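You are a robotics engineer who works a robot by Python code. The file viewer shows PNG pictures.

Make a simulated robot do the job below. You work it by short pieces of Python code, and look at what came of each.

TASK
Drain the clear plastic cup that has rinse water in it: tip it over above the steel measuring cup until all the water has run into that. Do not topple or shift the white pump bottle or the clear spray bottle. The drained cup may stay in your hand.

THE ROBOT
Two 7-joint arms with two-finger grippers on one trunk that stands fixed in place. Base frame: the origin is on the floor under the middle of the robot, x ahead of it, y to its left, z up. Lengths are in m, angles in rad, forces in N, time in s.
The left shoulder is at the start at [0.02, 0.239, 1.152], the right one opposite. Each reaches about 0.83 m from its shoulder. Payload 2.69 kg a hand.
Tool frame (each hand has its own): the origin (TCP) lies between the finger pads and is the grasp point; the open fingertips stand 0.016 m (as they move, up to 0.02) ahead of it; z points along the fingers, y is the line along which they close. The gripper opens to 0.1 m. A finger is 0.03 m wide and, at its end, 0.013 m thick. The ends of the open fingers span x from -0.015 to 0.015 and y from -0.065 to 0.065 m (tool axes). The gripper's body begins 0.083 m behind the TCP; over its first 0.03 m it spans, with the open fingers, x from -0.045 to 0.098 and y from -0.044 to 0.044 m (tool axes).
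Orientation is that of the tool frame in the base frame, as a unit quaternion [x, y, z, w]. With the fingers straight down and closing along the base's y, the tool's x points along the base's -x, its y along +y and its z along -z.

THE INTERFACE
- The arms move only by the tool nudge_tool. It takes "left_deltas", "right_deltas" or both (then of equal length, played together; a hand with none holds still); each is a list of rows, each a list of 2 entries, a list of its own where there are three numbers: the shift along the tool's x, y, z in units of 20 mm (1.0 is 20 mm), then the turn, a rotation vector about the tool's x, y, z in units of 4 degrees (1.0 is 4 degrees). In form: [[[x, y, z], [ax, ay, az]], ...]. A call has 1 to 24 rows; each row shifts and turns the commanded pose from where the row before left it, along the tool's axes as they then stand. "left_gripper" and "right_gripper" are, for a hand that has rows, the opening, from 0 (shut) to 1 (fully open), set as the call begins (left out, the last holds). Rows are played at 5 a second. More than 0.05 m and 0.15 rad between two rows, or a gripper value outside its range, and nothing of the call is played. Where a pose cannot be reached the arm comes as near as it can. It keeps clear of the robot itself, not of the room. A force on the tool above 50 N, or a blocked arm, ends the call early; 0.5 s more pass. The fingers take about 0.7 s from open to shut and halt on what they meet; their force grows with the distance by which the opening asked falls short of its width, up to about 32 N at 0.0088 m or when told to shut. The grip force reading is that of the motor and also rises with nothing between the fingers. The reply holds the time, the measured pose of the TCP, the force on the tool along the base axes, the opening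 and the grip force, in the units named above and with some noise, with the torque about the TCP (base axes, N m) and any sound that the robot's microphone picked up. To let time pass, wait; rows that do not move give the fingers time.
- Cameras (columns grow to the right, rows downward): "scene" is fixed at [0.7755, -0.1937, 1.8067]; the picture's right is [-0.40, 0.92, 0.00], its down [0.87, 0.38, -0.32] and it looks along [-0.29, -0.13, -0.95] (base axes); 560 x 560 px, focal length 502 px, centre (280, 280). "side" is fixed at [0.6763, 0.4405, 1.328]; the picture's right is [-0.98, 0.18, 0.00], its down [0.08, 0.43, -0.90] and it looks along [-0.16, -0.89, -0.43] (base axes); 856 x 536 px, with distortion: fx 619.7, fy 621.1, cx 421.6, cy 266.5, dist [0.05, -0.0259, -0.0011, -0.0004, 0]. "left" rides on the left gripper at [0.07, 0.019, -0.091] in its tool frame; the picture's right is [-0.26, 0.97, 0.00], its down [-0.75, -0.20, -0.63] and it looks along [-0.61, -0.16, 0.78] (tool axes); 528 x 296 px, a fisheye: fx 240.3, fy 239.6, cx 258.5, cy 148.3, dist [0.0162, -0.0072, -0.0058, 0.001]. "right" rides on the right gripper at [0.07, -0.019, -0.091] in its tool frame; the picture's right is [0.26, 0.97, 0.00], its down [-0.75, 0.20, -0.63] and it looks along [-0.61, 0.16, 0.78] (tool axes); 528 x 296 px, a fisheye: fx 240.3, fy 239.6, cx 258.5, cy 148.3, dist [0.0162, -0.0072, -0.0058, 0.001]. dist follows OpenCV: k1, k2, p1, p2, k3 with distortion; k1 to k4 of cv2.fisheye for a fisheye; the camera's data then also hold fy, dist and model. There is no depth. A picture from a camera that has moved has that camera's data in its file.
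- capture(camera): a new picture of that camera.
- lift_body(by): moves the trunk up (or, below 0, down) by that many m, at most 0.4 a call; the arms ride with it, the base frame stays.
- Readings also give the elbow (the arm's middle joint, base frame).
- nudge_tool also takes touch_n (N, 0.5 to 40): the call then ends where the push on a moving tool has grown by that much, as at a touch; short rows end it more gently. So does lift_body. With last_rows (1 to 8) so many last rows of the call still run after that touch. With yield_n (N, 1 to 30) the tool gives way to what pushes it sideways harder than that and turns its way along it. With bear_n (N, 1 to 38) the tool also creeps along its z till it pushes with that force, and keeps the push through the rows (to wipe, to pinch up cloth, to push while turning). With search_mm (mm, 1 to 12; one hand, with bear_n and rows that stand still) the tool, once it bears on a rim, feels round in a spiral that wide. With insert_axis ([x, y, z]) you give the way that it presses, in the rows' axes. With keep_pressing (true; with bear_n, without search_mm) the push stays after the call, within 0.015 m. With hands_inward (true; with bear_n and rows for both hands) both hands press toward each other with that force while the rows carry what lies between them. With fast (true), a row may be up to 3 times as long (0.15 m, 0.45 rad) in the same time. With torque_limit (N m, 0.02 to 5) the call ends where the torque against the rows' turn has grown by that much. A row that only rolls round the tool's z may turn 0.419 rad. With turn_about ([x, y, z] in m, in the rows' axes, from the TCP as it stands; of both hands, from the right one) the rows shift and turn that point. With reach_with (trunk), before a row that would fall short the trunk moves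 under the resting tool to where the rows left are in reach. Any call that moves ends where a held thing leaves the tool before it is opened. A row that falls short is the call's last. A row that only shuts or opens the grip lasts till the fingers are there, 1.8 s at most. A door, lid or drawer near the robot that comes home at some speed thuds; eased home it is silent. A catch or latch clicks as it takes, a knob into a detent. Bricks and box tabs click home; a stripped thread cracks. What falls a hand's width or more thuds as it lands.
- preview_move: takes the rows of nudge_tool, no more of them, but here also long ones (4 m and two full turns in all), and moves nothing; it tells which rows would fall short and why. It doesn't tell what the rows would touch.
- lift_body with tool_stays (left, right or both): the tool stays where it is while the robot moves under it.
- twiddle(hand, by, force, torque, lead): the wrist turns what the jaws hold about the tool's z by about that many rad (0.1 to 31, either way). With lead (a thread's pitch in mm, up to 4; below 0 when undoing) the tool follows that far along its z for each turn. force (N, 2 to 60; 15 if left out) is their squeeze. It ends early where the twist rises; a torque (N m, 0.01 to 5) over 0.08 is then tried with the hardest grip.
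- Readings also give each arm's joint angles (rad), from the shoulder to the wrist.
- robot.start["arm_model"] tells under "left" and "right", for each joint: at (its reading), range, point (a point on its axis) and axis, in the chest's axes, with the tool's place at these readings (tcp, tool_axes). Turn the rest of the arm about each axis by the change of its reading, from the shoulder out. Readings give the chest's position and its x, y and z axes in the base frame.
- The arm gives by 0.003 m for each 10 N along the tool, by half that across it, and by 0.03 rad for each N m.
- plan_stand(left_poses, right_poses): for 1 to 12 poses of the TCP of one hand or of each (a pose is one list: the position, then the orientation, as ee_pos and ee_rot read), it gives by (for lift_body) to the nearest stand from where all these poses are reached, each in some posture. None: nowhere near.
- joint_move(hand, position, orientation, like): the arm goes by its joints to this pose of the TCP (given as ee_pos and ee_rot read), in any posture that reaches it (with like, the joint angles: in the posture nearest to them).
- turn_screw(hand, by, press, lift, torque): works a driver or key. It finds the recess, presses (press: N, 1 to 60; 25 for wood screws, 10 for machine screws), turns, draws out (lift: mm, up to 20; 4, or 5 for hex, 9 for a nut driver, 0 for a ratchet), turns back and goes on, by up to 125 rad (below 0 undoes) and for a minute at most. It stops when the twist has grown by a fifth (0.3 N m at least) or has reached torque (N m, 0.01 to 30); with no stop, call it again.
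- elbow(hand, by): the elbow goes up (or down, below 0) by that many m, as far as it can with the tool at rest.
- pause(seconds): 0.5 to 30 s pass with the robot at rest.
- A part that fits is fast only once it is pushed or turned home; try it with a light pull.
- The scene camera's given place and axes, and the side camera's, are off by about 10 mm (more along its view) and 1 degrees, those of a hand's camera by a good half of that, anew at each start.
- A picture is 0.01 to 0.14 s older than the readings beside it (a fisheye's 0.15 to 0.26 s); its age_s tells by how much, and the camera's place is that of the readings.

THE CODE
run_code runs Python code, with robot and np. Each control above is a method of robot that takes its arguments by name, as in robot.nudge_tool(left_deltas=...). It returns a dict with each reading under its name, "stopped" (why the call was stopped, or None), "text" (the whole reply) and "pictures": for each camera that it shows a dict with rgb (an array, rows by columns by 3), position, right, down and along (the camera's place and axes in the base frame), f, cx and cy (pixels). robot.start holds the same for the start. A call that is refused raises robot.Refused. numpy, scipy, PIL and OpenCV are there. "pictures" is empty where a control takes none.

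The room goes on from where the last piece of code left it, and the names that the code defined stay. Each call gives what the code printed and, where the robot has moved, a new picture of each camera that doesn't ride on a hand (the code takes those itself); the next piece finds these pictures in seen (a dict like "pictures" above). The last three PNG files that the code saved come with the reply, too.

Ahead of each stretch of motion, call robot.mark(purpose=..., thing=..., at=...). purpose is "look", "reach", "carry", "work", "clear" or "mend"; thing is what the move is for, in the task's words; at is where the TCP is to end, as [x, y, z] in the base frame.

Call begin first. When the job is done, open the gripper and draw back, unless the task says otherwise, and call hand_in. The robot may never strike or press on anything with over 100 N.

Request:
begin()

```text
The code runs in /workdir/runs/start0.
time: 0.0
left_ee_pos: [0.3597, -0.0594, 1.1631]
left_ee_rot: [0.0, 1.0, 0.001, 0.0]
left_ft_force: [1.2, -0.3, -0.2]
left_torque: [-0.01, 0.01, -0.01]
left_gripper_width: 0.1001
left_grasp_force: 0.1
left_joint angles: [2.777, -0.162, 0.845, 1.529, -0.194, -1.246, 0.904]
left_elbow: [0.1506, 0.1638, 1.4408]
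right_ee_pos: [0.3609, -0.3962, 1.0903]
right_ee_rot: [0.001, 1.0, 0.0, 0.0]
right_ft_force: [-0.8, 0.4, 0.2]
right_torque: [0.04, -0.01, 0.03]
right_gripper_width: 0.1001
right_grasp_force: 0.0
right_joint angles: [2.99, 0.22, -0.367, 2.0, -0.176, -0.913, -0.293]
right_elbow: [0.0939, -0.3207, 1.4564]
trunk travel left (down, up): [-0.379, 0.311]
chest position: [0.0189, 0.0002, 1.1515]
chest axes: [[0.9999, -0.0002, -0.0172], [0.0002, 1.0, 0.0001], [0.0172, -0.0001, 0.9999]]
at 0 s; pictures: scene, side
```

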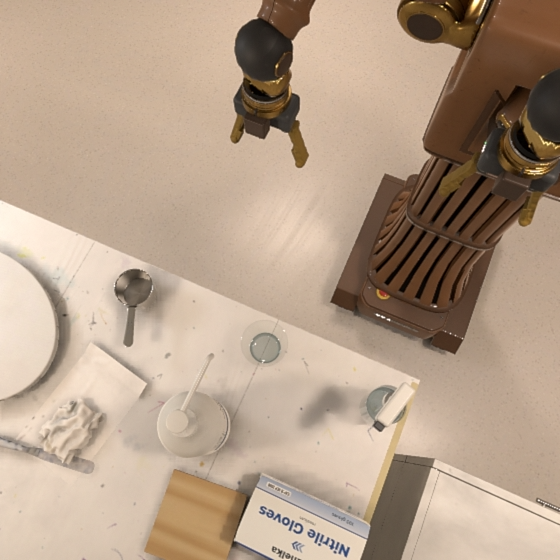

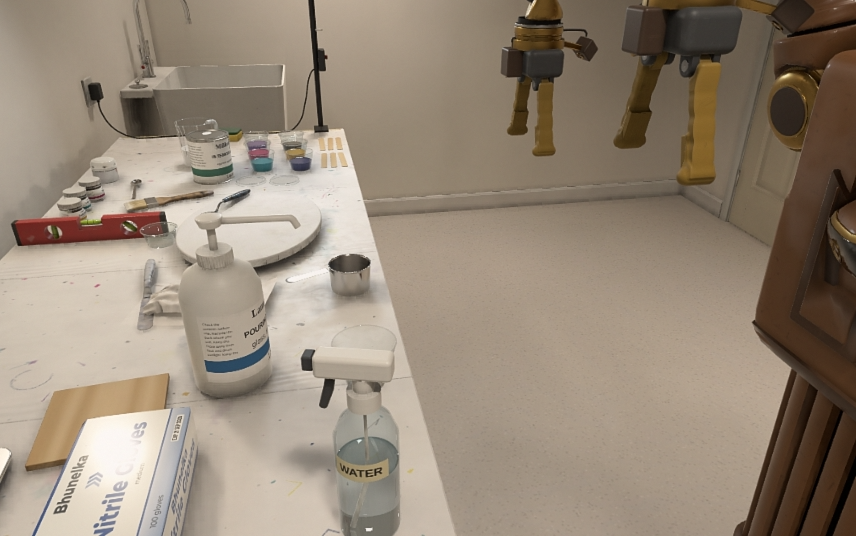

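```python
from PIL import Image
import cv2
print(robot.start.keys())
P=robot.start['pictures']
for k,v in P.items():
    print(k,{a:b for a,b in v.items() if a!='rgb'})
print(robot.start['arm_model'])
def crop(img,box,s,name):
    im=Image.fromarray(img).crop(box); im=im.resize((im.width*s,im.height*s),Image.BICUBIC); im.save(name)
crop(P['scene']['rgb'],(90,240,330,480),4,'a.png')
crop(P['side']['rgb'],(250,220,450,420),5,'b.png')
r=robot.capture(camera='right'); l=robot.capture(camera='left')
Image.fromarray(np.vstack([r['pictures']['right']['rgb'],l['pictures']['left']['rgb']])).resize((1056,1184),Image.BICUBIC).save('c.png')
print({a:b for a,b in r['pictures']['right'].items() if a!='rgb'})
```

```text
dict_keys(['stopped', 'text', 'time', 'left_ee_pos', 'left_ee_rot', 'left_ft_force', 'left_torque', 'left_gripper_width', 'left_grasp_force', 'left_joint angles', 'left_elbow', 'right_ee_pos', 'right_ee_rot', 'right_ft_force', 'right_torque', 'right_gripper_width', 'right_grasp_force', 'right_joint angles', 'right_elbow', 'trunk travel left (down, up)', 'chest position', 'chest axes', 'pictures', 'arm_model'])
scene {'position': array([ 0.7755, -0.1937,  1.8067]), 'right': array([-0.4029,  0.9152,  0.    ]), 'down': array([ 0.8685,  0.3823, -0.3156]), 'along': array([-0.2888, -0.1271, -0.9489]), 'f': 502.3, 'cx': 280.0, 'cy': 280.0, 'age_s': 0.029}
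right {'position': array([ 0.29  , -0.4158,  1.1825]), 'right': array([-0.2559,  0.9666,  0.0018]), 'down': array([0.7509, 0.1977, 0.6301]), 'along': array([ 0.6088,  0.1626, -0.7765]), 'f': 240.3, 'cx': 258.5, 'cy': 148.3, 'fy': 239.6, 'dist': array([ 0.0162, -0.0072, -0.0058,  0.001 ]), 'model': 'fisheye', 'age_s': 0.202}
left {'position': array([ 0.2898, -0.0421,  1.2544]), 'right': array([0.2571, 0.9664, 0.0025]), 'down': array([ 0.7513, -0.2016,  0.6283]), 'along': array([ 0.6077, -0.1596, -0.7779]), 'f': 240.3, 'cx': 258.5, 'cy': 148.3, 'fy': 239.6, 'dist': array([ 0.0162, -0.0072, -0.0058,  0.001 ]), 'model': 'fisheye', 'age_s': 0.231}
side {'position': array([0.6763, 0.4405, 1.328 ]), 'right': array([-0.9835,  0.1807,  0.    ]), 'down': array([ 0.0782,  0.4255, -0.9016]), 'along': array([-0.1629, -0.8867, -0.4326]), 'f': 619.7, 'cx': 421.6, 'cy': 266.5, 'fy': 621.1, 'dist': array([ 0.05  , -0.0259, -0.0011, -0.0004,  0.    ]), 'model': 'radial', 'age_s': 0.029}
{'left': {'at': [2.77612, -0.16179, 0.84526, 1.52891, -0.19321, -1.24599, 0.9046], 'range': [[-1.15192, 2.96706], [-0.40143, 2.56563], [-2.56563, 2.56563], [0.03491, 2.51327], [-2.86234, 2.86234], [-2.00713, 2.00713], [-3.00197, 3.00197]], 'point': [[0.0002, 0.1699, 0.0004], [0.0002, 0.2389, 0.0004], [0.0328, 0.2233, 0.0902], [0.126, 0.1651, 0.2895], [0.192, 0.0904, 0.2887], [0.3127, -0.0602, 0.2279], [0.3146, -0.0601, 0.1729]], 'axis': [[0.0, -1.0, 0.0001], [-0.94, 0.0, 0.3412], [-0.3368, 0.161, -0.9277], [0.7397, 0.6549, -0.1549], [-0.5962, 0.7445, 0.3005], [-0.7858, -0.6178, -0.0286], [-0.0345, -0.0025, 0.9994]], 'slides': [False, False, False, False, False, False, False], 'tcp': [0.3197, -0.0597, 0.023], 'tool_axes': [[-0.9994, 0.0002, -0.0345], [0.0001, 1.0, 0.0025], [0.0345, 0.0025, -0.9994]]}, 'right':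 {'at': [2.99045, 0.22009, -0.36669, 1.99945, -0.17645, -0.91316, -0.29287], 'range': [[-1.15192, 2.96706], [-0.40143, 2.56563], [-2.56563, 2.56563], [0.03491, 2.51327], [-2.86234, 2.86234], [-2.00713, 2.00713], [-3.00197, 3.00197]], 'point': [[0.0002, -0.1697, 0.0004], [0.0002, -0.2387, 0.0005], [0.0128, -0.2598, 0.094], [0.0693, -0.3194, 0.3063], [0.1581, -0.3513, 0.274], [0.3155, -0.3973, 0.1555], [0.3174, -0.3972, 0.1005]], 'axis': [[0.0, -1.0, 0.0001], [0.991, 0.0, -0.1336], [0.1303, -0.2182, 0.9672], [0.3825, 0.911, 0.154], [0.7778, -0.2276, -0.5859], [-0.289, -0.9572, -0.0119], [0.0338, 0.0022, -0.9994]], 'slides': [False, False, False, False, False, False, False], 'tcp': [0.3224, -0.3969, -0.0494], 'tool_axes': [[-0.9994, 0.0005, -0.0338], [0.0004, 1.0, 0.0022], [0.0338, 0.0022, -0.9994]]}}
{'position': array([ 0.29  , -0.4158,  1.1825]), 'right': array([-0.2559,  0.9666,  0.0018]), 'down': array([0.7509, 0.1977, 0.6301]), 'along': array([ 0.6088,  0.1626, -0.7765]), 'f': 240.3, 'cx': 258.5, 'cy': 148.3, 'fy': 239.6, 'dist': array([ 0.0162, -0.0072, -0.0058,  0.001 ]), 'model': 'fisheye', 'age_s': 0.202}
at 0 s; pictures: a.png, b.png, c.png
```

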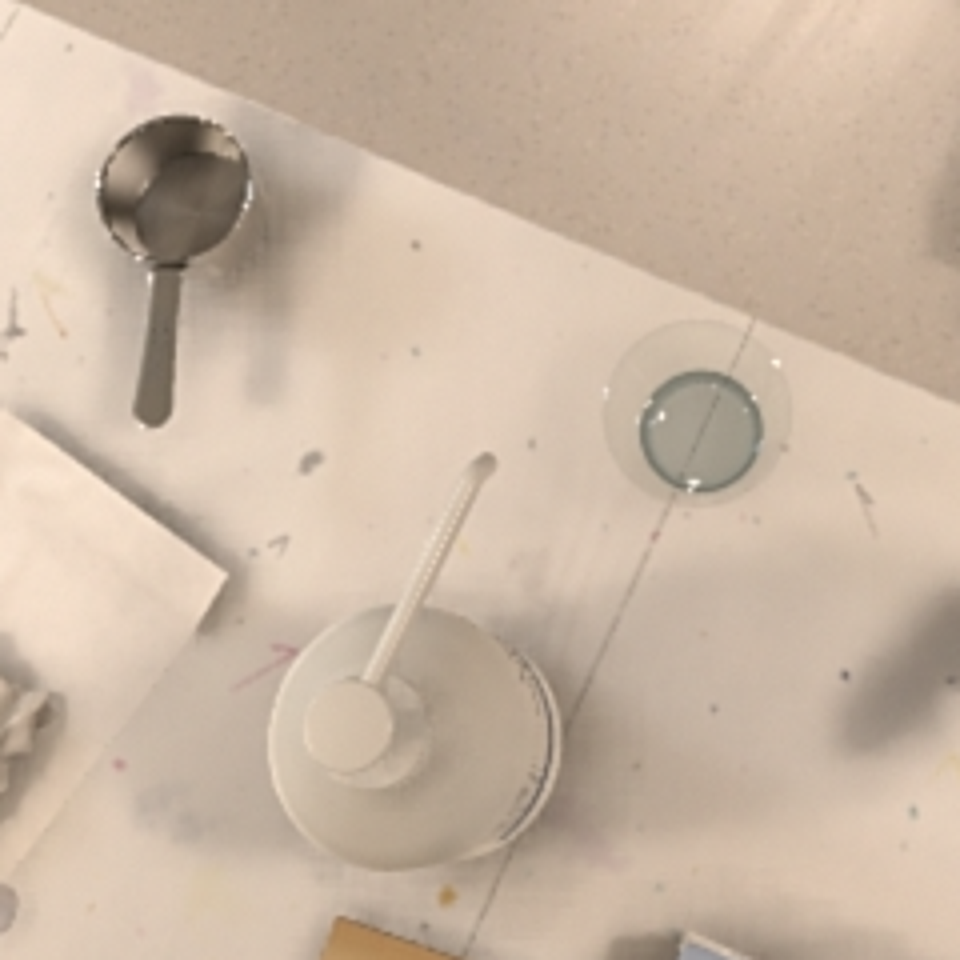

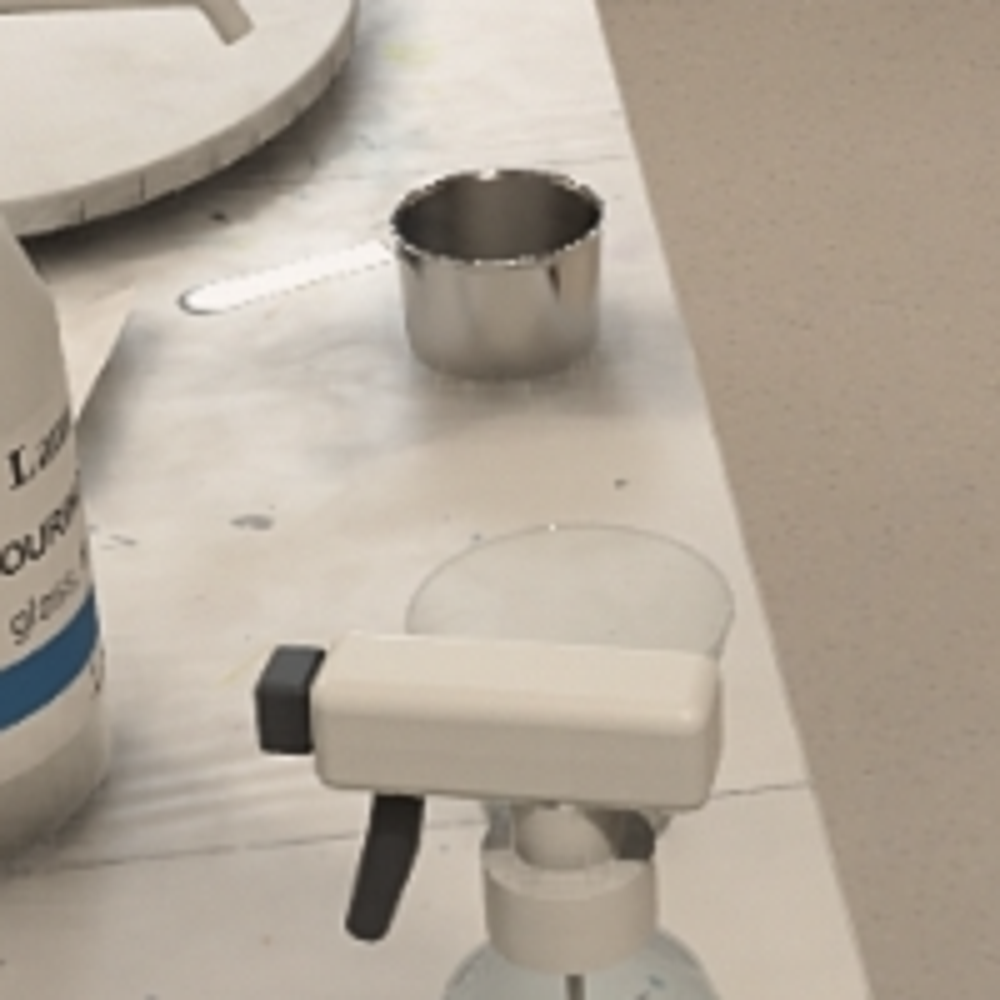

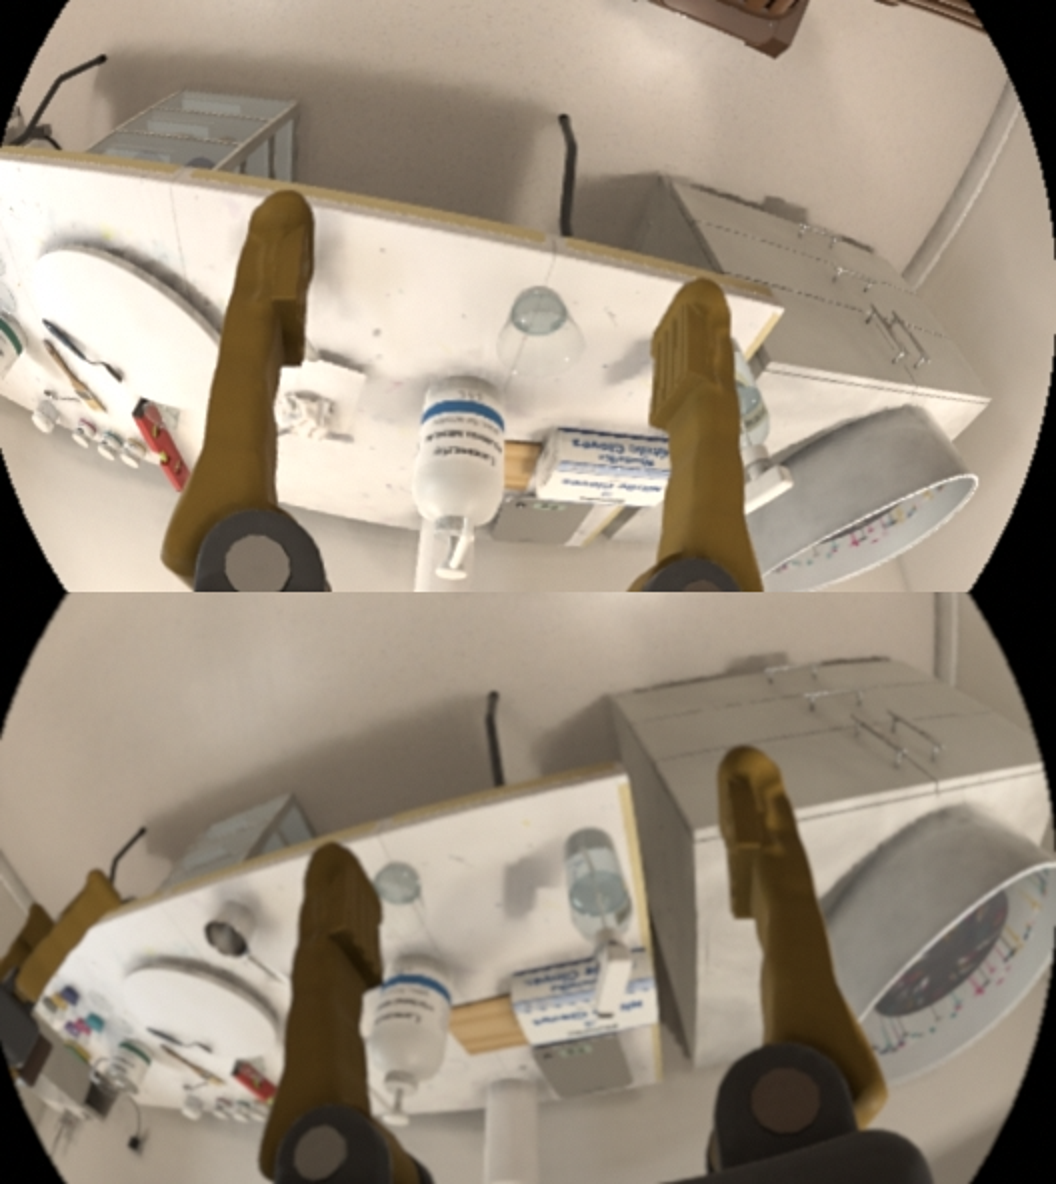

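```python
from scipy.spatial.transform import Rotation as Rot
from scipy.optimize import least_squares
def K(c): return np.array([[c['f'],0,c['cx']],[0,c.get('fy',c['f']),c['cy']],[0,0,1]])
def RR(c):
    M=np.array([c['right'],c['down'],c['along']]); u,s,vt=np.linalg.svd(M); return u@vt
def ray(c,uv):
    p=np.array(uv,float).reshape(-1,1,2)
    if c.get('model')=='fisheye': n=cv2.fisheye.undistortPoints(p,K(c),np.array(c['dist']))
    elif c.get('model')=='radial': n=cv2.undistortPoints(p,K(c),np.array(c['dist']))
    else: n=cv2.undistortPoints(p,K(c),None)
    d=np.c_[n.reshape(-1,2),np.ones(len(p))]@RR(c)
    d/=np.linalg.norm(d,axis=1)[:,None]
    return d[0] if np.ndim(uv)==1 else d
def proj(c,X):
    Xc=(np.atleast_2d(X)-c['position'])@RR(c).T
    if c.get('model')=='fisheye':
        r=np.hypot(Xc[:,0],Xc[:,1]); th=np.arctan2(r,Xc[:,2]); k=c['dist']
        td=th*(1+k[0]*th**2+k[1]*th**4+k[2]*th**6+k[3]*th**8)
        o=np.c_[c['f']*td*Xc[:,0]/r+c['cx'],c['fy']*td*Xc[:,1]/r+c['cy']]
    else:
        o=cv2.projectPoints(Xc,np.zeros(3),np.zeros(3),K(c),np.array(c['dist']) if 'dist' in c else None)[0].reshape(-1,2)
    return o[0] if np.ndim(X)==1 else o
def tri(obs):
    A=np.zeros((3,3));b=np.zeros(3)
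    for c,uv in obs:
        d=ray(c,uv);M=np.eye(3)-np.outer(d,d);A+=M;b+=M@c['position']
    X=np.linalg.solve(A,b)
    return X,[np.round(proj(c,X)-uv,1) for c,uv in obs]
def onz(c,uv,z):
    d=ray(c,uv); return c['position']+d*(z-c['position'][2])/d[2]
S,D,Rr,L=P['scene'],P['side'],P['right'],P['left']
def sc(x,y): return (90+x/4-0.5,240+y/4-0.5)
def sd(x,y): return (250+x/5-0.5,220+y/5-0.5)
print('steel rim',tri([(S,sc(174,190)),(D,sd(497,217)),(L,(225/2,(937-592)/2))]))
print('handle tip',tri([(S,sc(151,427)),(D,sd(181,302))]))
print('cup rim',tri([(S,sc(697,412)),(D,sd(571,612))]))
print('cup water',tri([(S,sc(701,431)),(Rr,(538/2,310/2)),(L,(397/2,(883-592)/2))]))
print('spot',tri([(S,sc(311,462)),(D,sd(254,522)),(Rr,(377/2,332/2))]))
print('spot2',tri([(S,sc(416,245)),(D,sd(620,483))]))
print('seam edge',tri([(S,sc(754,318)),(D,sd(806,783))]))
print('nozzle',tri([(S,sc(485,462)),(D,sd(237,38))]))
print('pump top',tri([(S,sc(349,725)),(D,(208,217))]))
crop(D['rgb'],(0,100,400,300),3,'a.png')
crop(Rr['rgb'],(200,100,340,220),7,'b.png')
crop(L['rgb'],(80,100,240,220),6,'c.png')
```

```text
steel rim (array([ 0.61573862, -0.587796  ,  0.82816943]), [array([1.7, 2.5]), array([3.9, 8.2]), array([-4.2,  5.1])])
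handle tip (array([ 0.72955241, -0.53725642,  0.84661344]), [array([-0.8,  2.1]), array([ 2.5, -0.5])])
cup rim (array([ 0.61881124, -0.29817431,  0.85890612]), [array([-0.8,  2. ]), array([ 2.9, -0.8])])
cup water (array([ 0.61507845, -0.29815751,  0.7760862 ]), [array([0.3, 3.4]), array([ 2.9, -1.6]), array([-3.5,  1.1])])
spot (array([ 0.70707313, -0.47902163,  0.78325642]), [array([-1.5,  0.5]), array([4.7, 3.4]), array([-1. ,  2.9])])
spot2 (array([ 0.58698454, -0.47614606,  0.79529145]), [array([-0.8,  2. ]), array([ 2.5, -0.7])])
seam edge (array([ 0.55168969, -0.29891206,  0.79237257]), [array([-1. ,  2.3]), array([ 3.3, -1. ])])
nozzle (array([ 0.69709699, -0.34901828,  1.01637985]), [array([-0.8,  2.3]), array([ 2.8, -0.6])])
pump top (array([ 0.8069426 , -0.34719792,  1.03847677]), [array([-0.8,  2.6]), array([ 3.1, -0.4])])
at 0 s; pictures: a.png, b.png, c.png
```

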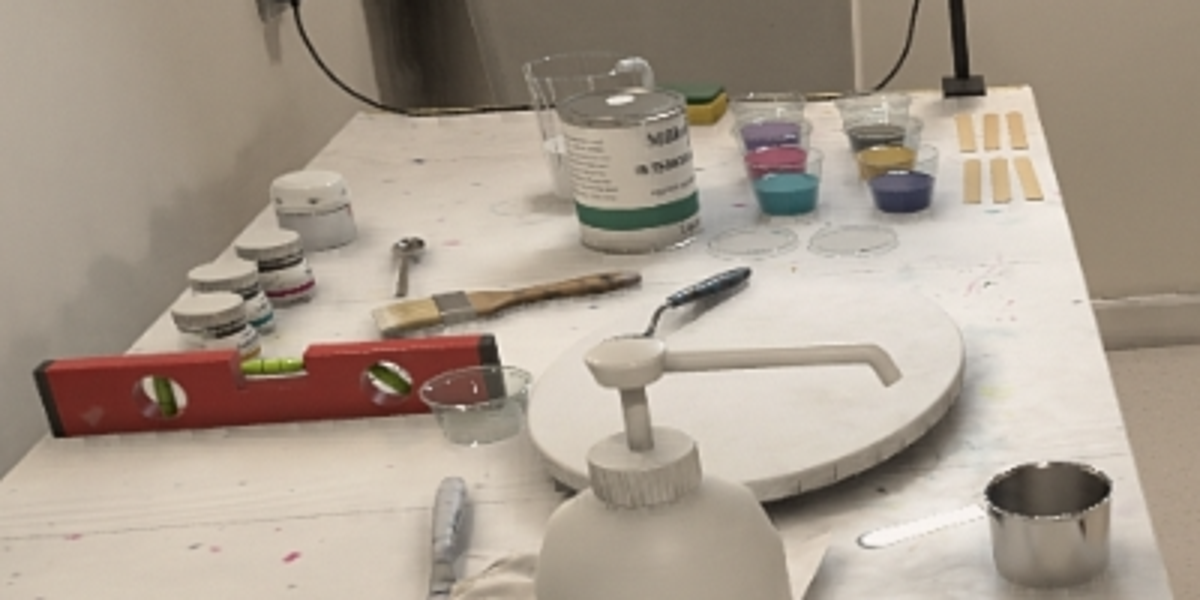

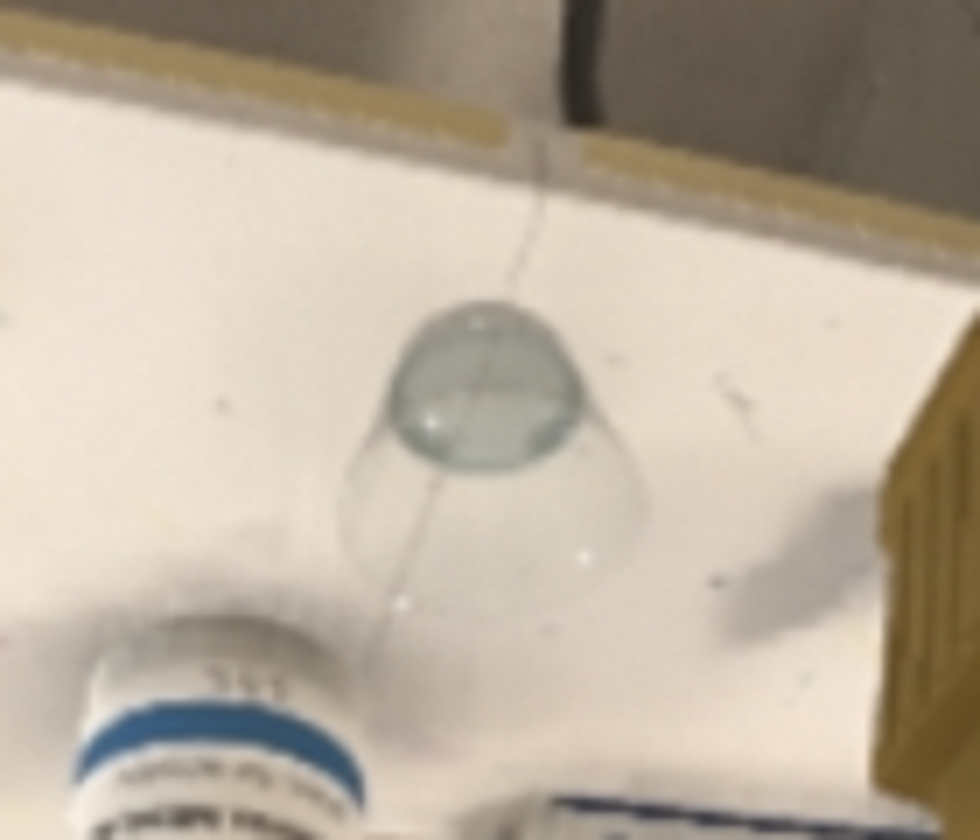

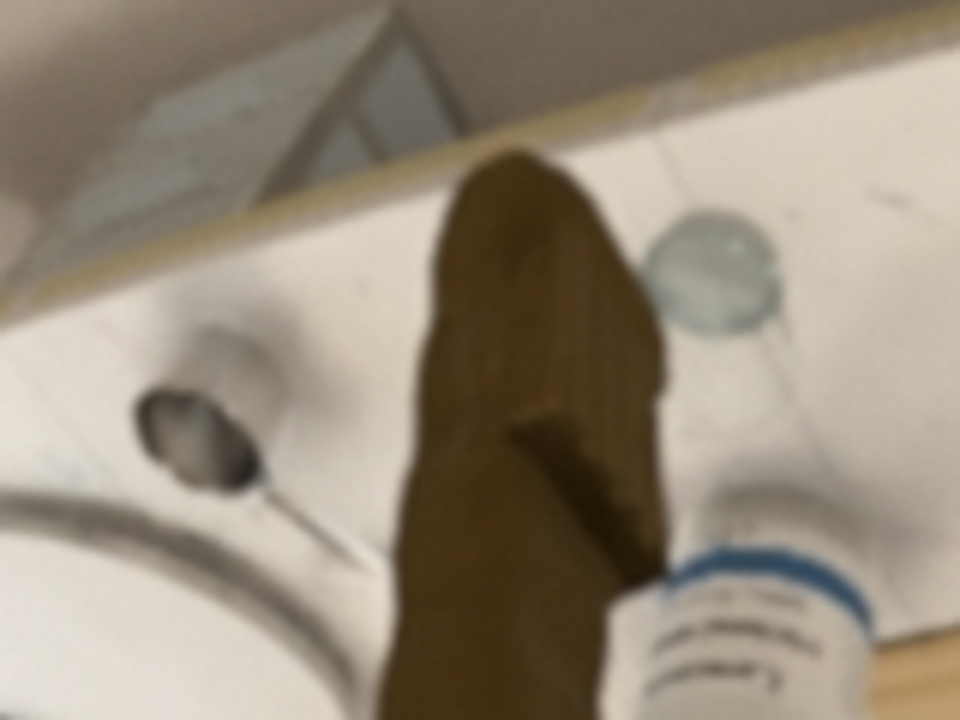

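```python
def avg(cam,n=8):
    ims=[]
    for i in range(n):
        c=robot.capture(camera=cam)['pictures'][cam]; ims.append(c['rgb'].astype(float))
    c=dict(c); c['rgb']=np.mean(ims,0).round().astype(np.uint8); c['f32']=np.mean(ims,0); return c
A={k:avg(k,6) for k in ['scene','side','right','left']}
from PIL import ImageDraw
def gcrop(c,box,s,name,step=20,lo=None,hi=None,pts=None,lines=None):
    a=c['f32'] if 'f32' in c else c['rgb'].astype(float)
    a=a[box[1]:box[3],box[0]:box[2]]
    if lo is not None: a=(a-lo)/(hi-lo)*255
    a=cv2.resize(a,None,fx=s,fy=s,interpolation=cv2.INTER_CUBIC)
    im=Image.fromarray(np.clip(a,0,255).astype(np.uint8)); d=ImageDraw.Draw(im)
    T=lambda u,v:((u-box[0]+.5)*s,(v-box[1]+.5)*s)
    for u in range(-(-box[0]//step)*step,box[2],step):
        x=T(u,0)[0]; d.line([(x,0),(x,8)],fill=(255,0,0)); d.text((x+2,8),str(u),fill=(255,0,0))
    for v in range(-(-box[1]//step)*step,box[3],step):
        y=T(0,v)[1]; d.line([(0,y),(8,y)],fill=(255,0,0)); d.text((10,y-5),str(v),fill=(255,0,0))
    if pts is not None:
        for u,v in pts:
            x,y=T(u,v); d.ellipse([x-1.2,y-1.2,x+1.2,y+1.2],fill=(255,0,0))
    im.save(name)
gcrop(A['scene'],(200,0,560,260),3,'a.png')
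gcrop(A['side'],(480,0,780,200),4,'b.png')
gcrop(A['scene'],(180,280,460,560),4,'c.png',lo=60,hi=240)
print(robot.capture(camera='side')['text'])
```

```text
taken
at 0 s; pictures: a.png, b.png, c.png
```

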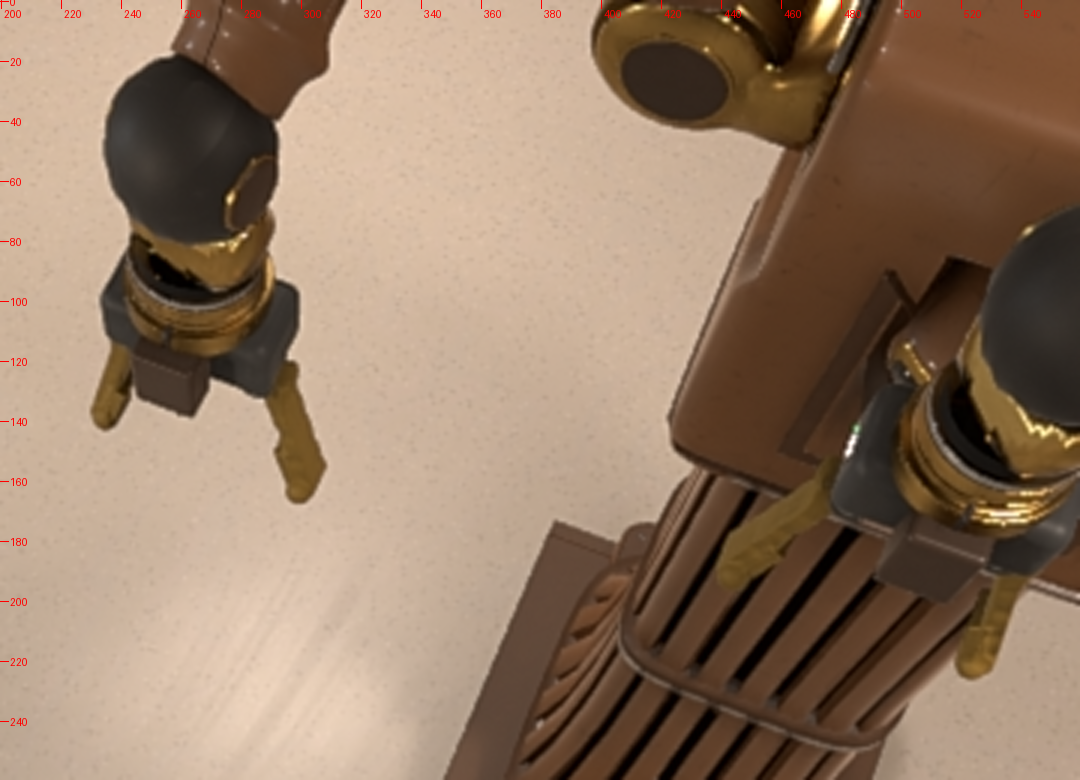

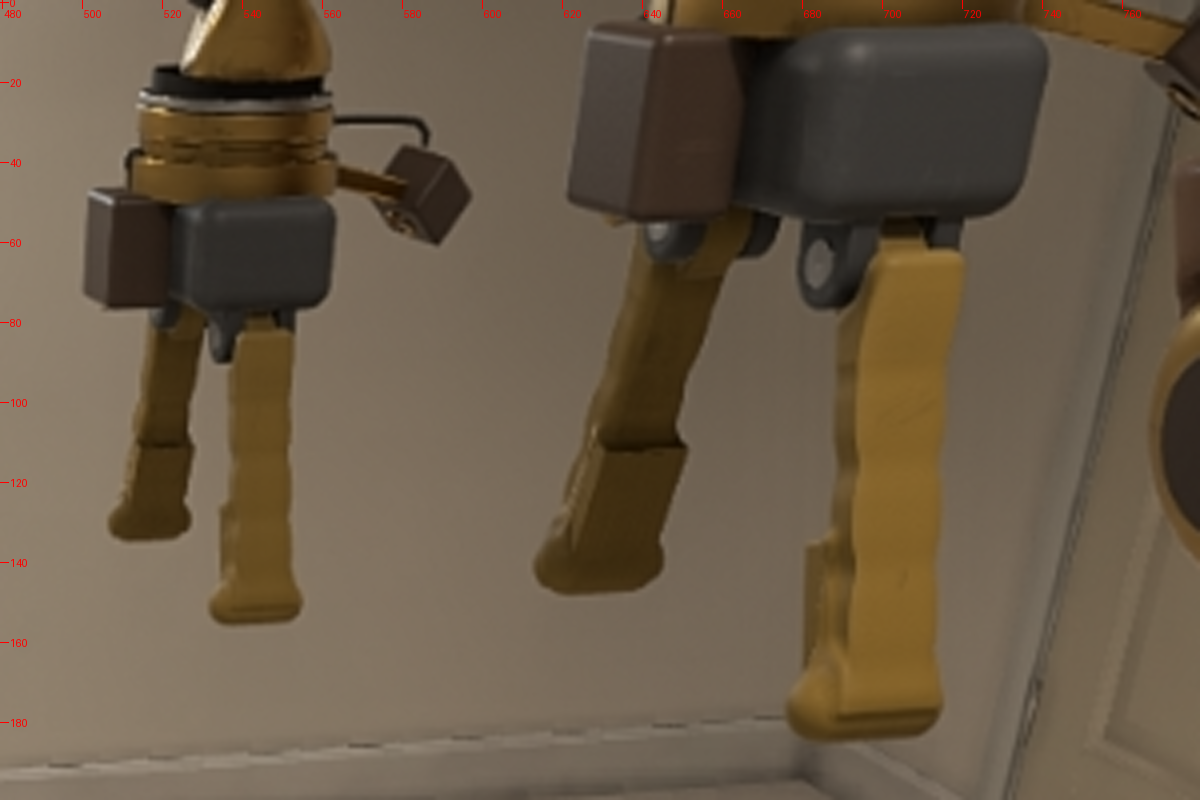

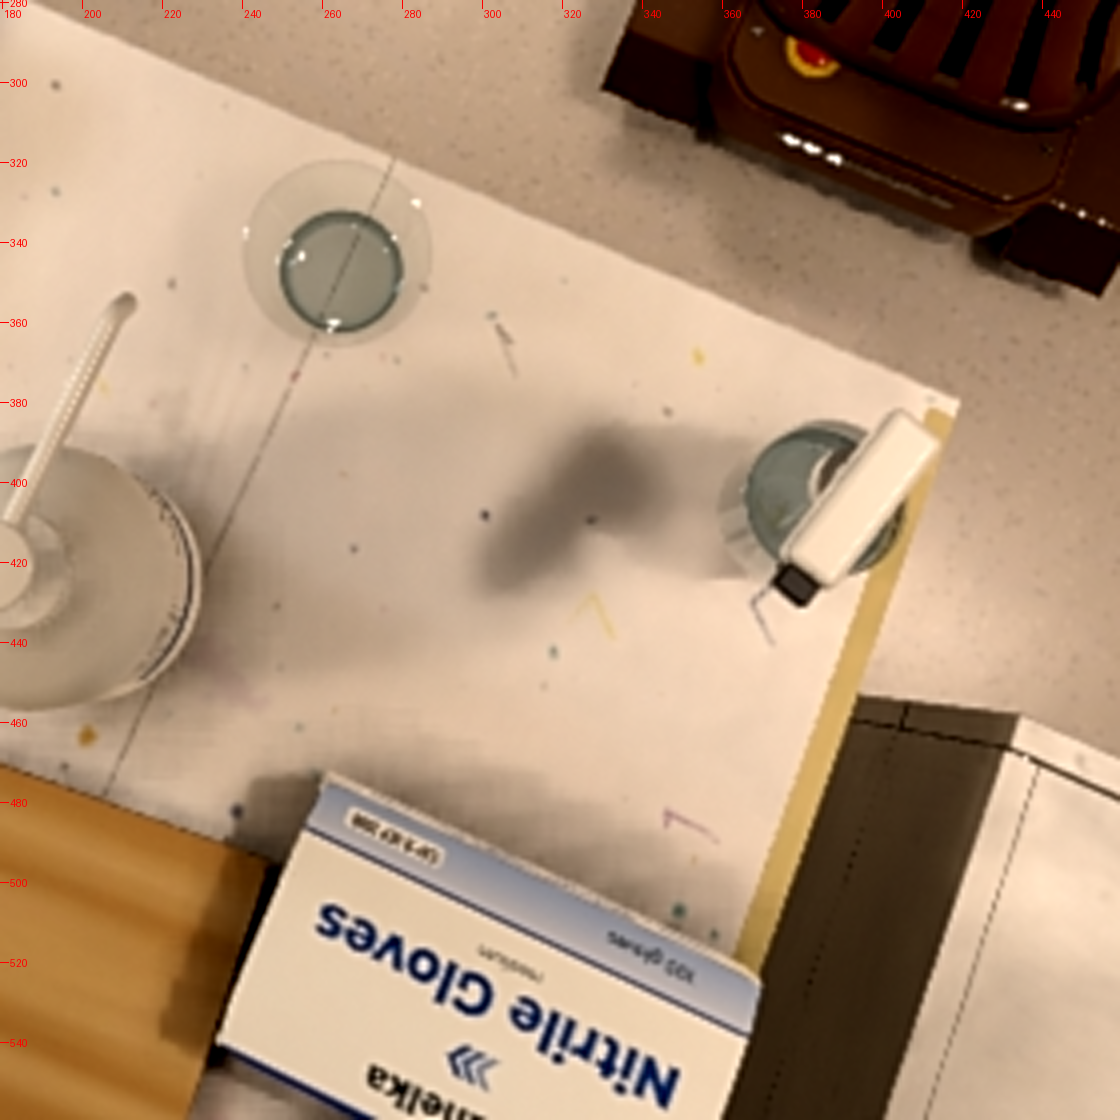

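```python
gcrop(A['side'],(150,240,470,536),4,'a.png',lo=60,hi=240)
gcrop(A['right'],(130,90,410,260),5,'b.png',lo=100,hi=255)
gcrop(A['left'],(80,70,340,240),5,'c.png',lo=80,hi=240)
```

```text
at 0 s; pictures: a.png, b.png, c.png
```

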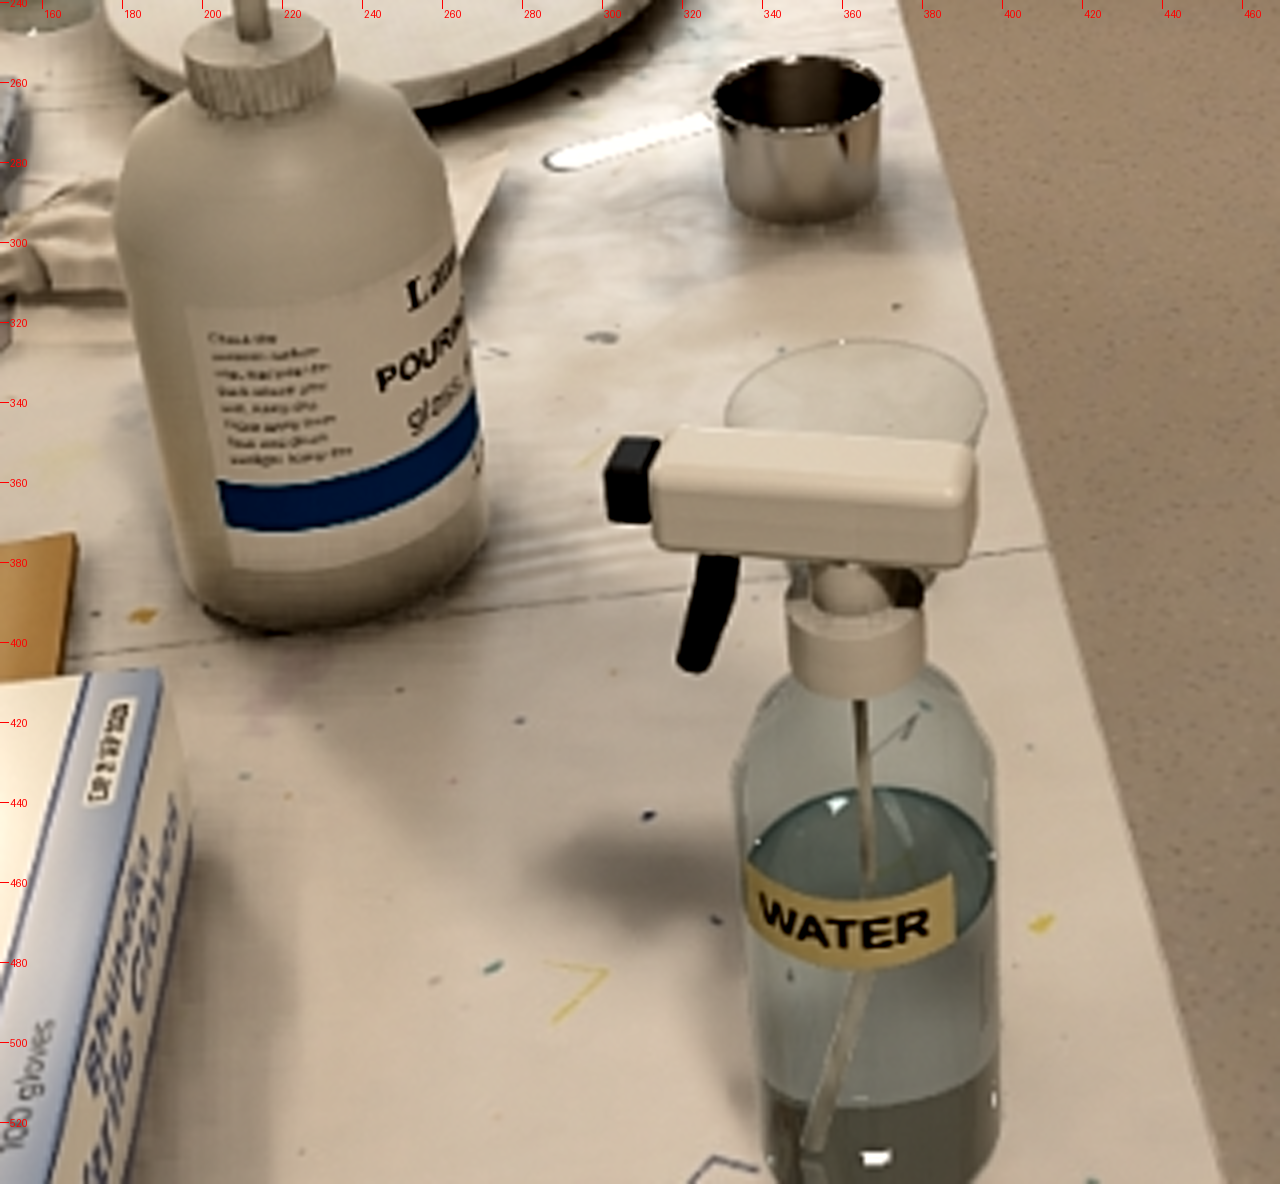

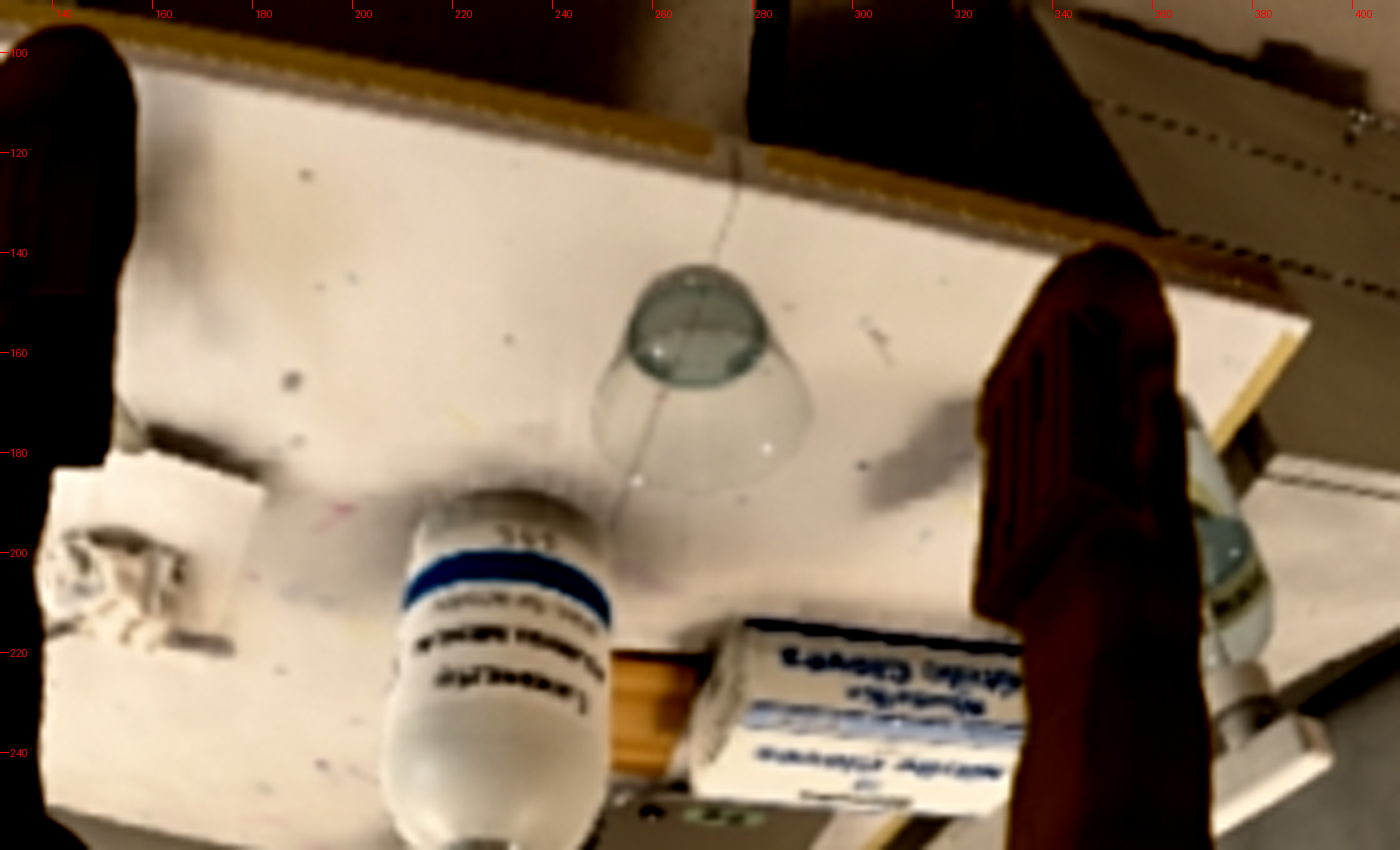

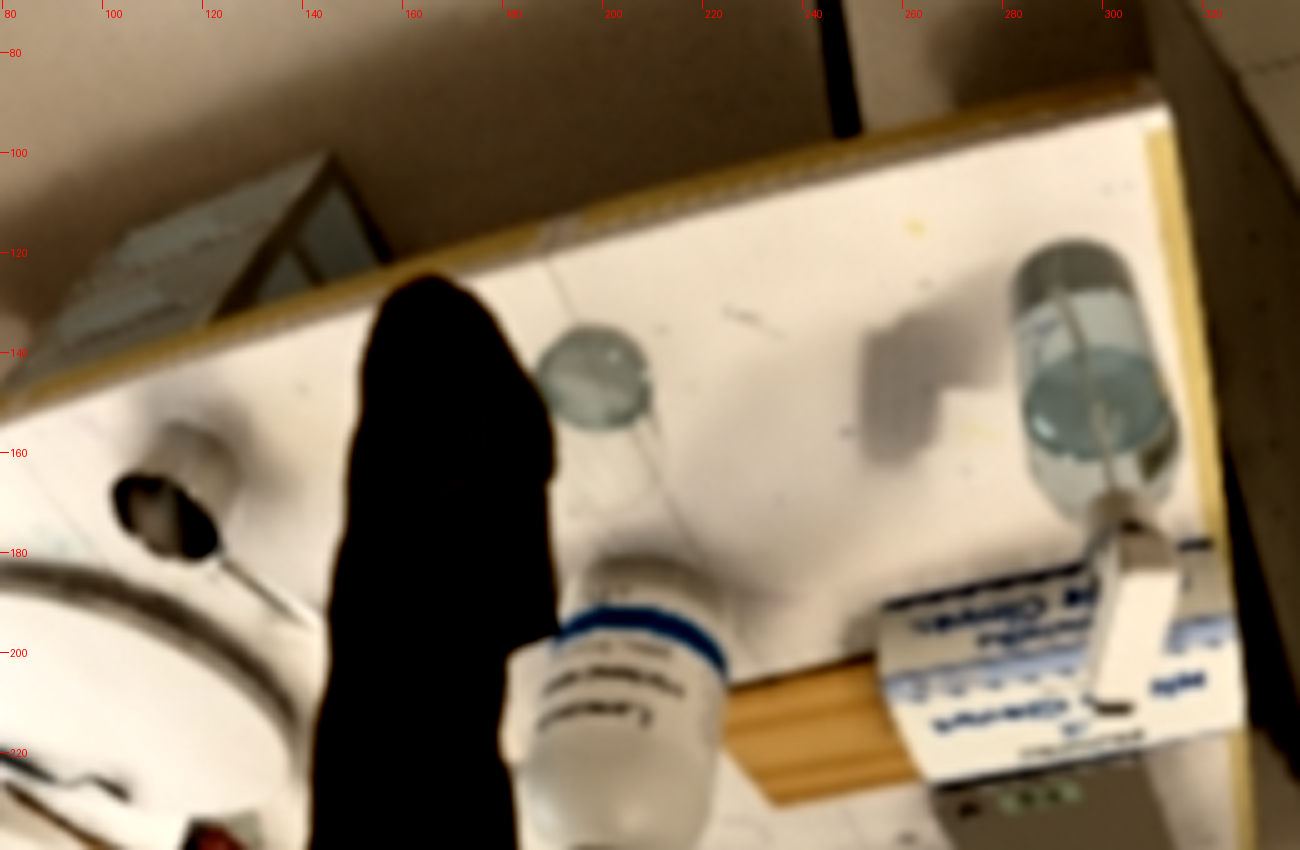

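```python
def cv(box,s): return lambda x,y:(box[0]+x/s-0.5,box[1]+y/s-0.5)
s1=cv((180,280),4); d1=cv((150,240),4); r1=cv((130,90),5); l1=cv((80,70),5); s2=cv((200,0),3); d2=cv((480,0),4)
tab={
'spot2':dict(scene=s1(56,85),side=d1(897,306),right=r1(307,175),left=l1(302,388)),
'spot3':dict(scene=s1(56,191),side=d1(781,349),right=r1(352,278)),
'big':dict(scene=sc(311,462),side=d1(603,338),right=r1(292,380)),
'spot4':dict(scene=s1(172,284),right=r1(509,340)),
'blue':dict(scene=s1(485,515),side=d1(648,816),right=r1(862,466),left=l1(847,432)),
'spot6':dict(scene=s1(354,549),side=d1(520,721),right=r1(743,499)),
'yellow':dict(scene=s1(698,356),side=d1(1042,923),left=l1(915,227)),
'teal':dict(scene=s1(553,652),side=d1(493,967),left=l1(968,470)),
'orange':dict(scene=s1(87,736),side=d1(143,615)),
'blue2':dict(scene=s1(591,520),side=d1(716,920)),
'corner':dict(scene=s1(960,401),right=r1(1311,322),left=l1(1169,104)),
'seam':dict(scene=s1(396,157),side=d1(1047,547),right=r1(738,183),left=l1(547,257)),
}
free={'nozzle':dict(scene=sc(485,462),side=sd(237,38)),
'pumptop':dict(scene=sc(349,725),side=(208,217)),
'steel':dict(scene=sc(174,190),side=d1(798,93),left=l1(165,517))}
st=robot.start
def tp(h,v): return np.array(st[h+'_ee_pos'])+Rot.from_quat(st[h+'_ee_rot']).apply(v)
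tips=[('right',-1,s2(106,417),d2(150,523)),('right',1,s2(301,489),d2(256,605)),('left',-1,s2(733,574),d2(599,567)),('left',1,s2(975,664),d2(864,710))]
cams=['scene','side','right','left']
def adj(c,p):
    c=dict(c); R_=Rot.from_rotvec(p[3:6])
    c['position']=c['position']+p[:3]
    for k in ['right','down','along']: c[k]=R_.apply(c[k])
    return c
def unpack(x):
    C={k:adj(A[k],x[6*i:6*i+6]) for i,k in enumerate(cams)}
    z=x[24]; ty,tz=x[25:27]; o=27; pts={}
    for k in tab: pts[k]=np.r_[x[o:o+2],z]; o+=2
    for k in free: pts[k]=x[o:o+3]; o+=3
    return C,pts,ty,tz
def res(x):
    C,pts,ty,tz=unpack(x); r=[]
    for i,k in enumerate(cams):
        f=1 if i<2 else .55
        r+=list(x[6*i:6*i+3]/(0.008*f))+list(x[6*i+3:6*i+6]/(0.012*f))
    for k,ob in {**tab,**free}.items():
        for cn,uv in ob.items(): r+=list((proj(C[cn],pts[k])-uv)/(0.4 if k in tab else 0.8))
    for h,sg,a,b in tips:
        X=tp(h,[0,sg*ty,tz]); r+=list((proj(C['scene'],X)-a)/1.2)+list((proj(C['side'],X)-b)/1.0)
    r+=[(ty-0.057)/0.003,(tz-0.009)/0.002]
    return np.array(r)
x0=np.r_[np.zeros(24),0.78,0.057,0.009]
for k,ob in tab.items(): x0=np.r_[x0,onz(S,ob['scene'],0.78)[:2]]
for k,ob in free.items(): x0=np.r_[x0,tri([(A[c],uv) for c,uv in ob.items()])[0]]
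so=least_squares(res,x0); C,pts,ty,tz=unpack(so.x)
np.set_printoptions(precision=4,suppress=True,linewidth=150)
print(so.cost,len(so.fun),len(so.x)); print(so.x[:24].reshape(4,6),so.x[24:27]); 
cov=np.linalg.inv(so.jac.T@so.jac); print(np.sqrt(np.diag(cov))[24:31])
for k,v in pts.items(): print(k,v)
print(np.round(so.fun[24:],1))
```

```text
29.282962433767686 128 60
[[-0.0125  0.0042 -0.0056 -0.0013 -0.0183  0.005 ]
 [-0.0092  0.0025 -0.0113  0.014  -0.0023  0.0048]
 [-0.0047  0.0026  0.0028  0.0057  0.0049 -0.0019]
 [ 0.0002 -0.0029  0.0058 -0.0047 -0.0001 -0.0045]] [0.7614 0.058  0.0097]
[0.003  0.0007 0.0017 0.0016 0.0026 0.0017 0.0025]
spot2 [ 0.5862 -0.481   0.7614]
spot3 [ 0.6378 -0.455   0.7614]
big [ 0.7114 -0.4781  0.7614]
spot4 [ 0.657  -0.3777  0.7614]
blue [ 0.6979 -0.183   0.7614]
spot6 [ 0.739  -0.2362  0.7614]
yellow [ 0.5813 -0.1148  0.7614]
teal [ 0.7438 -0.1266  0.7614]
orange [ 0.8717 -0.3184  0.7614]
blue2 [ 0.6783 -0.1336  0.7614]
corner [0.5471 0.0156 0.7614]
seam [ 0.5487 -0.2991  0.7614]
nozzle [ 0.6957 -0.3503  0.9902]
pumptop [ 0.8072 -0.3485  1.0129]
steel [ 0.6183 -0.595   0.8116]
[ 0.4  0.8 -0.2  0.1 -0.6 -1.   0.2 -0.1  0.1  0.6 -0.1  0.  -0.2 -0.9  0.6 -0.3 -0.4 -0.8  0.   0.3 -0.1  0.3  0.1 -0.4 -0.4  0.3 -0.3 -0.6  0.6
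 -0.6  0.6 -0.8  0.1 -0.4 -0.1  0.   0.   0.6 -0.9  0.8  0.5  0.1  0.1 -0.5 -0.2 -0.4 -0.2  0.5 -0.4  0.   0.5 -0.8 -0.7 -0.4 -0.3 -0.   0.1  0.2
 -0.1 -0.4 -0.1 -0.4  0.6  0.7 -0.8  0.8  2.1  0.2  0.4  2.3 -1.2  0.8 -0.3  0.9  0.8 -0.2 -0.1  0.5  0.4 -0.1  0.2 -0.2 -0.3  0.1 -0.2  0.1  1.5
 -1.5 -0.8  0.2  1.  -0.5 -0.9  0.9  0.9 -1.2 -0.7 -0.4 -0.2 -1.2 -0.2  0.4  0.3  0.4]
at 0 s; pictures: none, as the robot has not moved
```

```python
ZT=so.x[24]; OFF={k:so.x[6*i:6*i+6] for i,k in enumerate(cams)}
def circ(c,r,n=360,R_=None):
    t=np.linspace(0,2*np.pi,n,endpoint=False); p=np.c_[r*np.cos(t),r*np.sin(t),0*t]
    if R_ is not None: p=R_.apply(p)
    return np.array(c)+p
def dcirc(cam,c,r,uvs):
    pp=proj(cam,circ(c,r,720)); cc=pp.mean(0); out=[]
    for uv in uvs:
        d=np.linalg.norm(pp-uv,axis=1); i=d.argmin(); t=pp[(i+1)%720]-pp[i-1]; n=np.array([t[1],-t[0]]); n/=np.linalg.norm(n)
        out.append((np.array(uv)-pp[i])@n)
    return out
rim={'scene':[s1(243,250),s1(432,253),s1(338,159),s1(338,347),s1(271,187),s1(404,186)],
'side':[d1(725,413),d1(987,402),d1(858,339),d1(770,358),d1(945,357)],
'right':[r1(591,412),r1(815,412),r1(700,493)]}
wat={'scene':[s1(279,271),s1(403,271),s1(341,210),s1(341,333)],'right':[r1(628,335),r1(767,335),r1(697,388)],'left':[l1(600,430),l1(538,380)]}
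def rs(x):
    r=[]
    for k,u in rim.items(): r+=dcirc(C[k],[x[0],x[1],x[2]],x[3],u)
    for k,u in wat.items(): r+=dcirc(C[k],[x[0],x[1],x[4]],x[5],u)
    r+=dcirc(C['right'],[x[0],x[1],ZT],x[6],[r1(697,264),r1(660,280),r1(735,280)])
    r+=dcirc(C['left'],[x[0],x[1],ZT],x[6],[l1(597,325)])
    return r
f=least_squares(rs,[.615,-.3,.83,.045,.78,.03,.027],diff_step=1e-4); print(f.x,np.round(f.fun,1)); cup=f.x
srim={'scene':[sc(97,188),sc(252,190),sc(175,114),sc(172,267)],'side':[d1(713,99),d1(884,88),d1(797,55),d1(800,131)]}
def rs2(x):
    r=[]
    for k,u in srim.items(): r+=dcirc(C[k],x[:3],x[3],u)
    r+=dcirc(C['side'],[x[0],x[1],ZT],x[4],[d1(803,223)])
    return r
f=least_squares(rs2,[.618,-.595,.81,.04,.03],diff_step=1e-4); print(f.x,np.round(f.fun,1)); steel=f.x
mod=np.vstack([circ(cup[:3],cup[3],40),circ([cup[0],cup[1],cup[4]],cup[5],40),circ([cup[0],cup[1],ZT],cup[6],40),circ(steel[:3],steel[3],40),circ([steel[0],steel[1],ZT],steel[4],40)])
gcrop(C['scene'],(100,250,300,380),6,'a.png',pts=proj(C['scene'],mod),lo=60,hi=240)
gcrop(C['side'],(280,240,440,420),6,'b.png',pts=proj(C['side'],mod),lo=60,hi=240)
gcrop(C['right'],(230,130,310,200),12,'c.png',pts=proj(C['right'],mod),lo=120,hi=255)
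print('spray head',tri([(C['scene'],s1(922,428)),(C['side'],d1(965,465))]),tri([(C['scene'],s1(795,583)),(C['side'],d1(634,455))]))
print('spray water',tri([(C['scene'],s1(822,500)),(C['side'],d1(870,865)),(C['left'],l1(1098,405))]))
```

```text
[ 0.6178 -0.2979  0.8316  0.0462  0.7804  0.0314  0.0247] [ 0.1  0.1 -0.4  0.5 -0.2 -0.2  0.1  0.1  0.2 -0.5  0.8 -0.1 -0.2 -0.4 -0.2 -0.1 -0.3  0.   0.1  0.2 -0.1 -0.   0.6 -0.5  0.3  0.2 -0. ]
[ 0.6179 -0.5946  0.8125  0.0401  0.0325] [-0.1  0.1 -0.3 -0.8  0.7  0.2 -0.  -0.   0. ]
spray head (array([ 0.61  , -0.0382,  0.9828]), [array([-0.1,  0.3]), array([ 0.5, -0.1])]) (array([ 0.6862, -0.0627,  0.9785]), [array([-0.1,  0.4]), array([ 0.7, -0.2])])
spray water (array([ 0.6355, -0.0463,  0.8565]), [array([-0.5,  0.1]), array([1.1, 0.3]), array([0.2, 0.3])])
at 0 s; pictures: a.png, b.png, c.png
```

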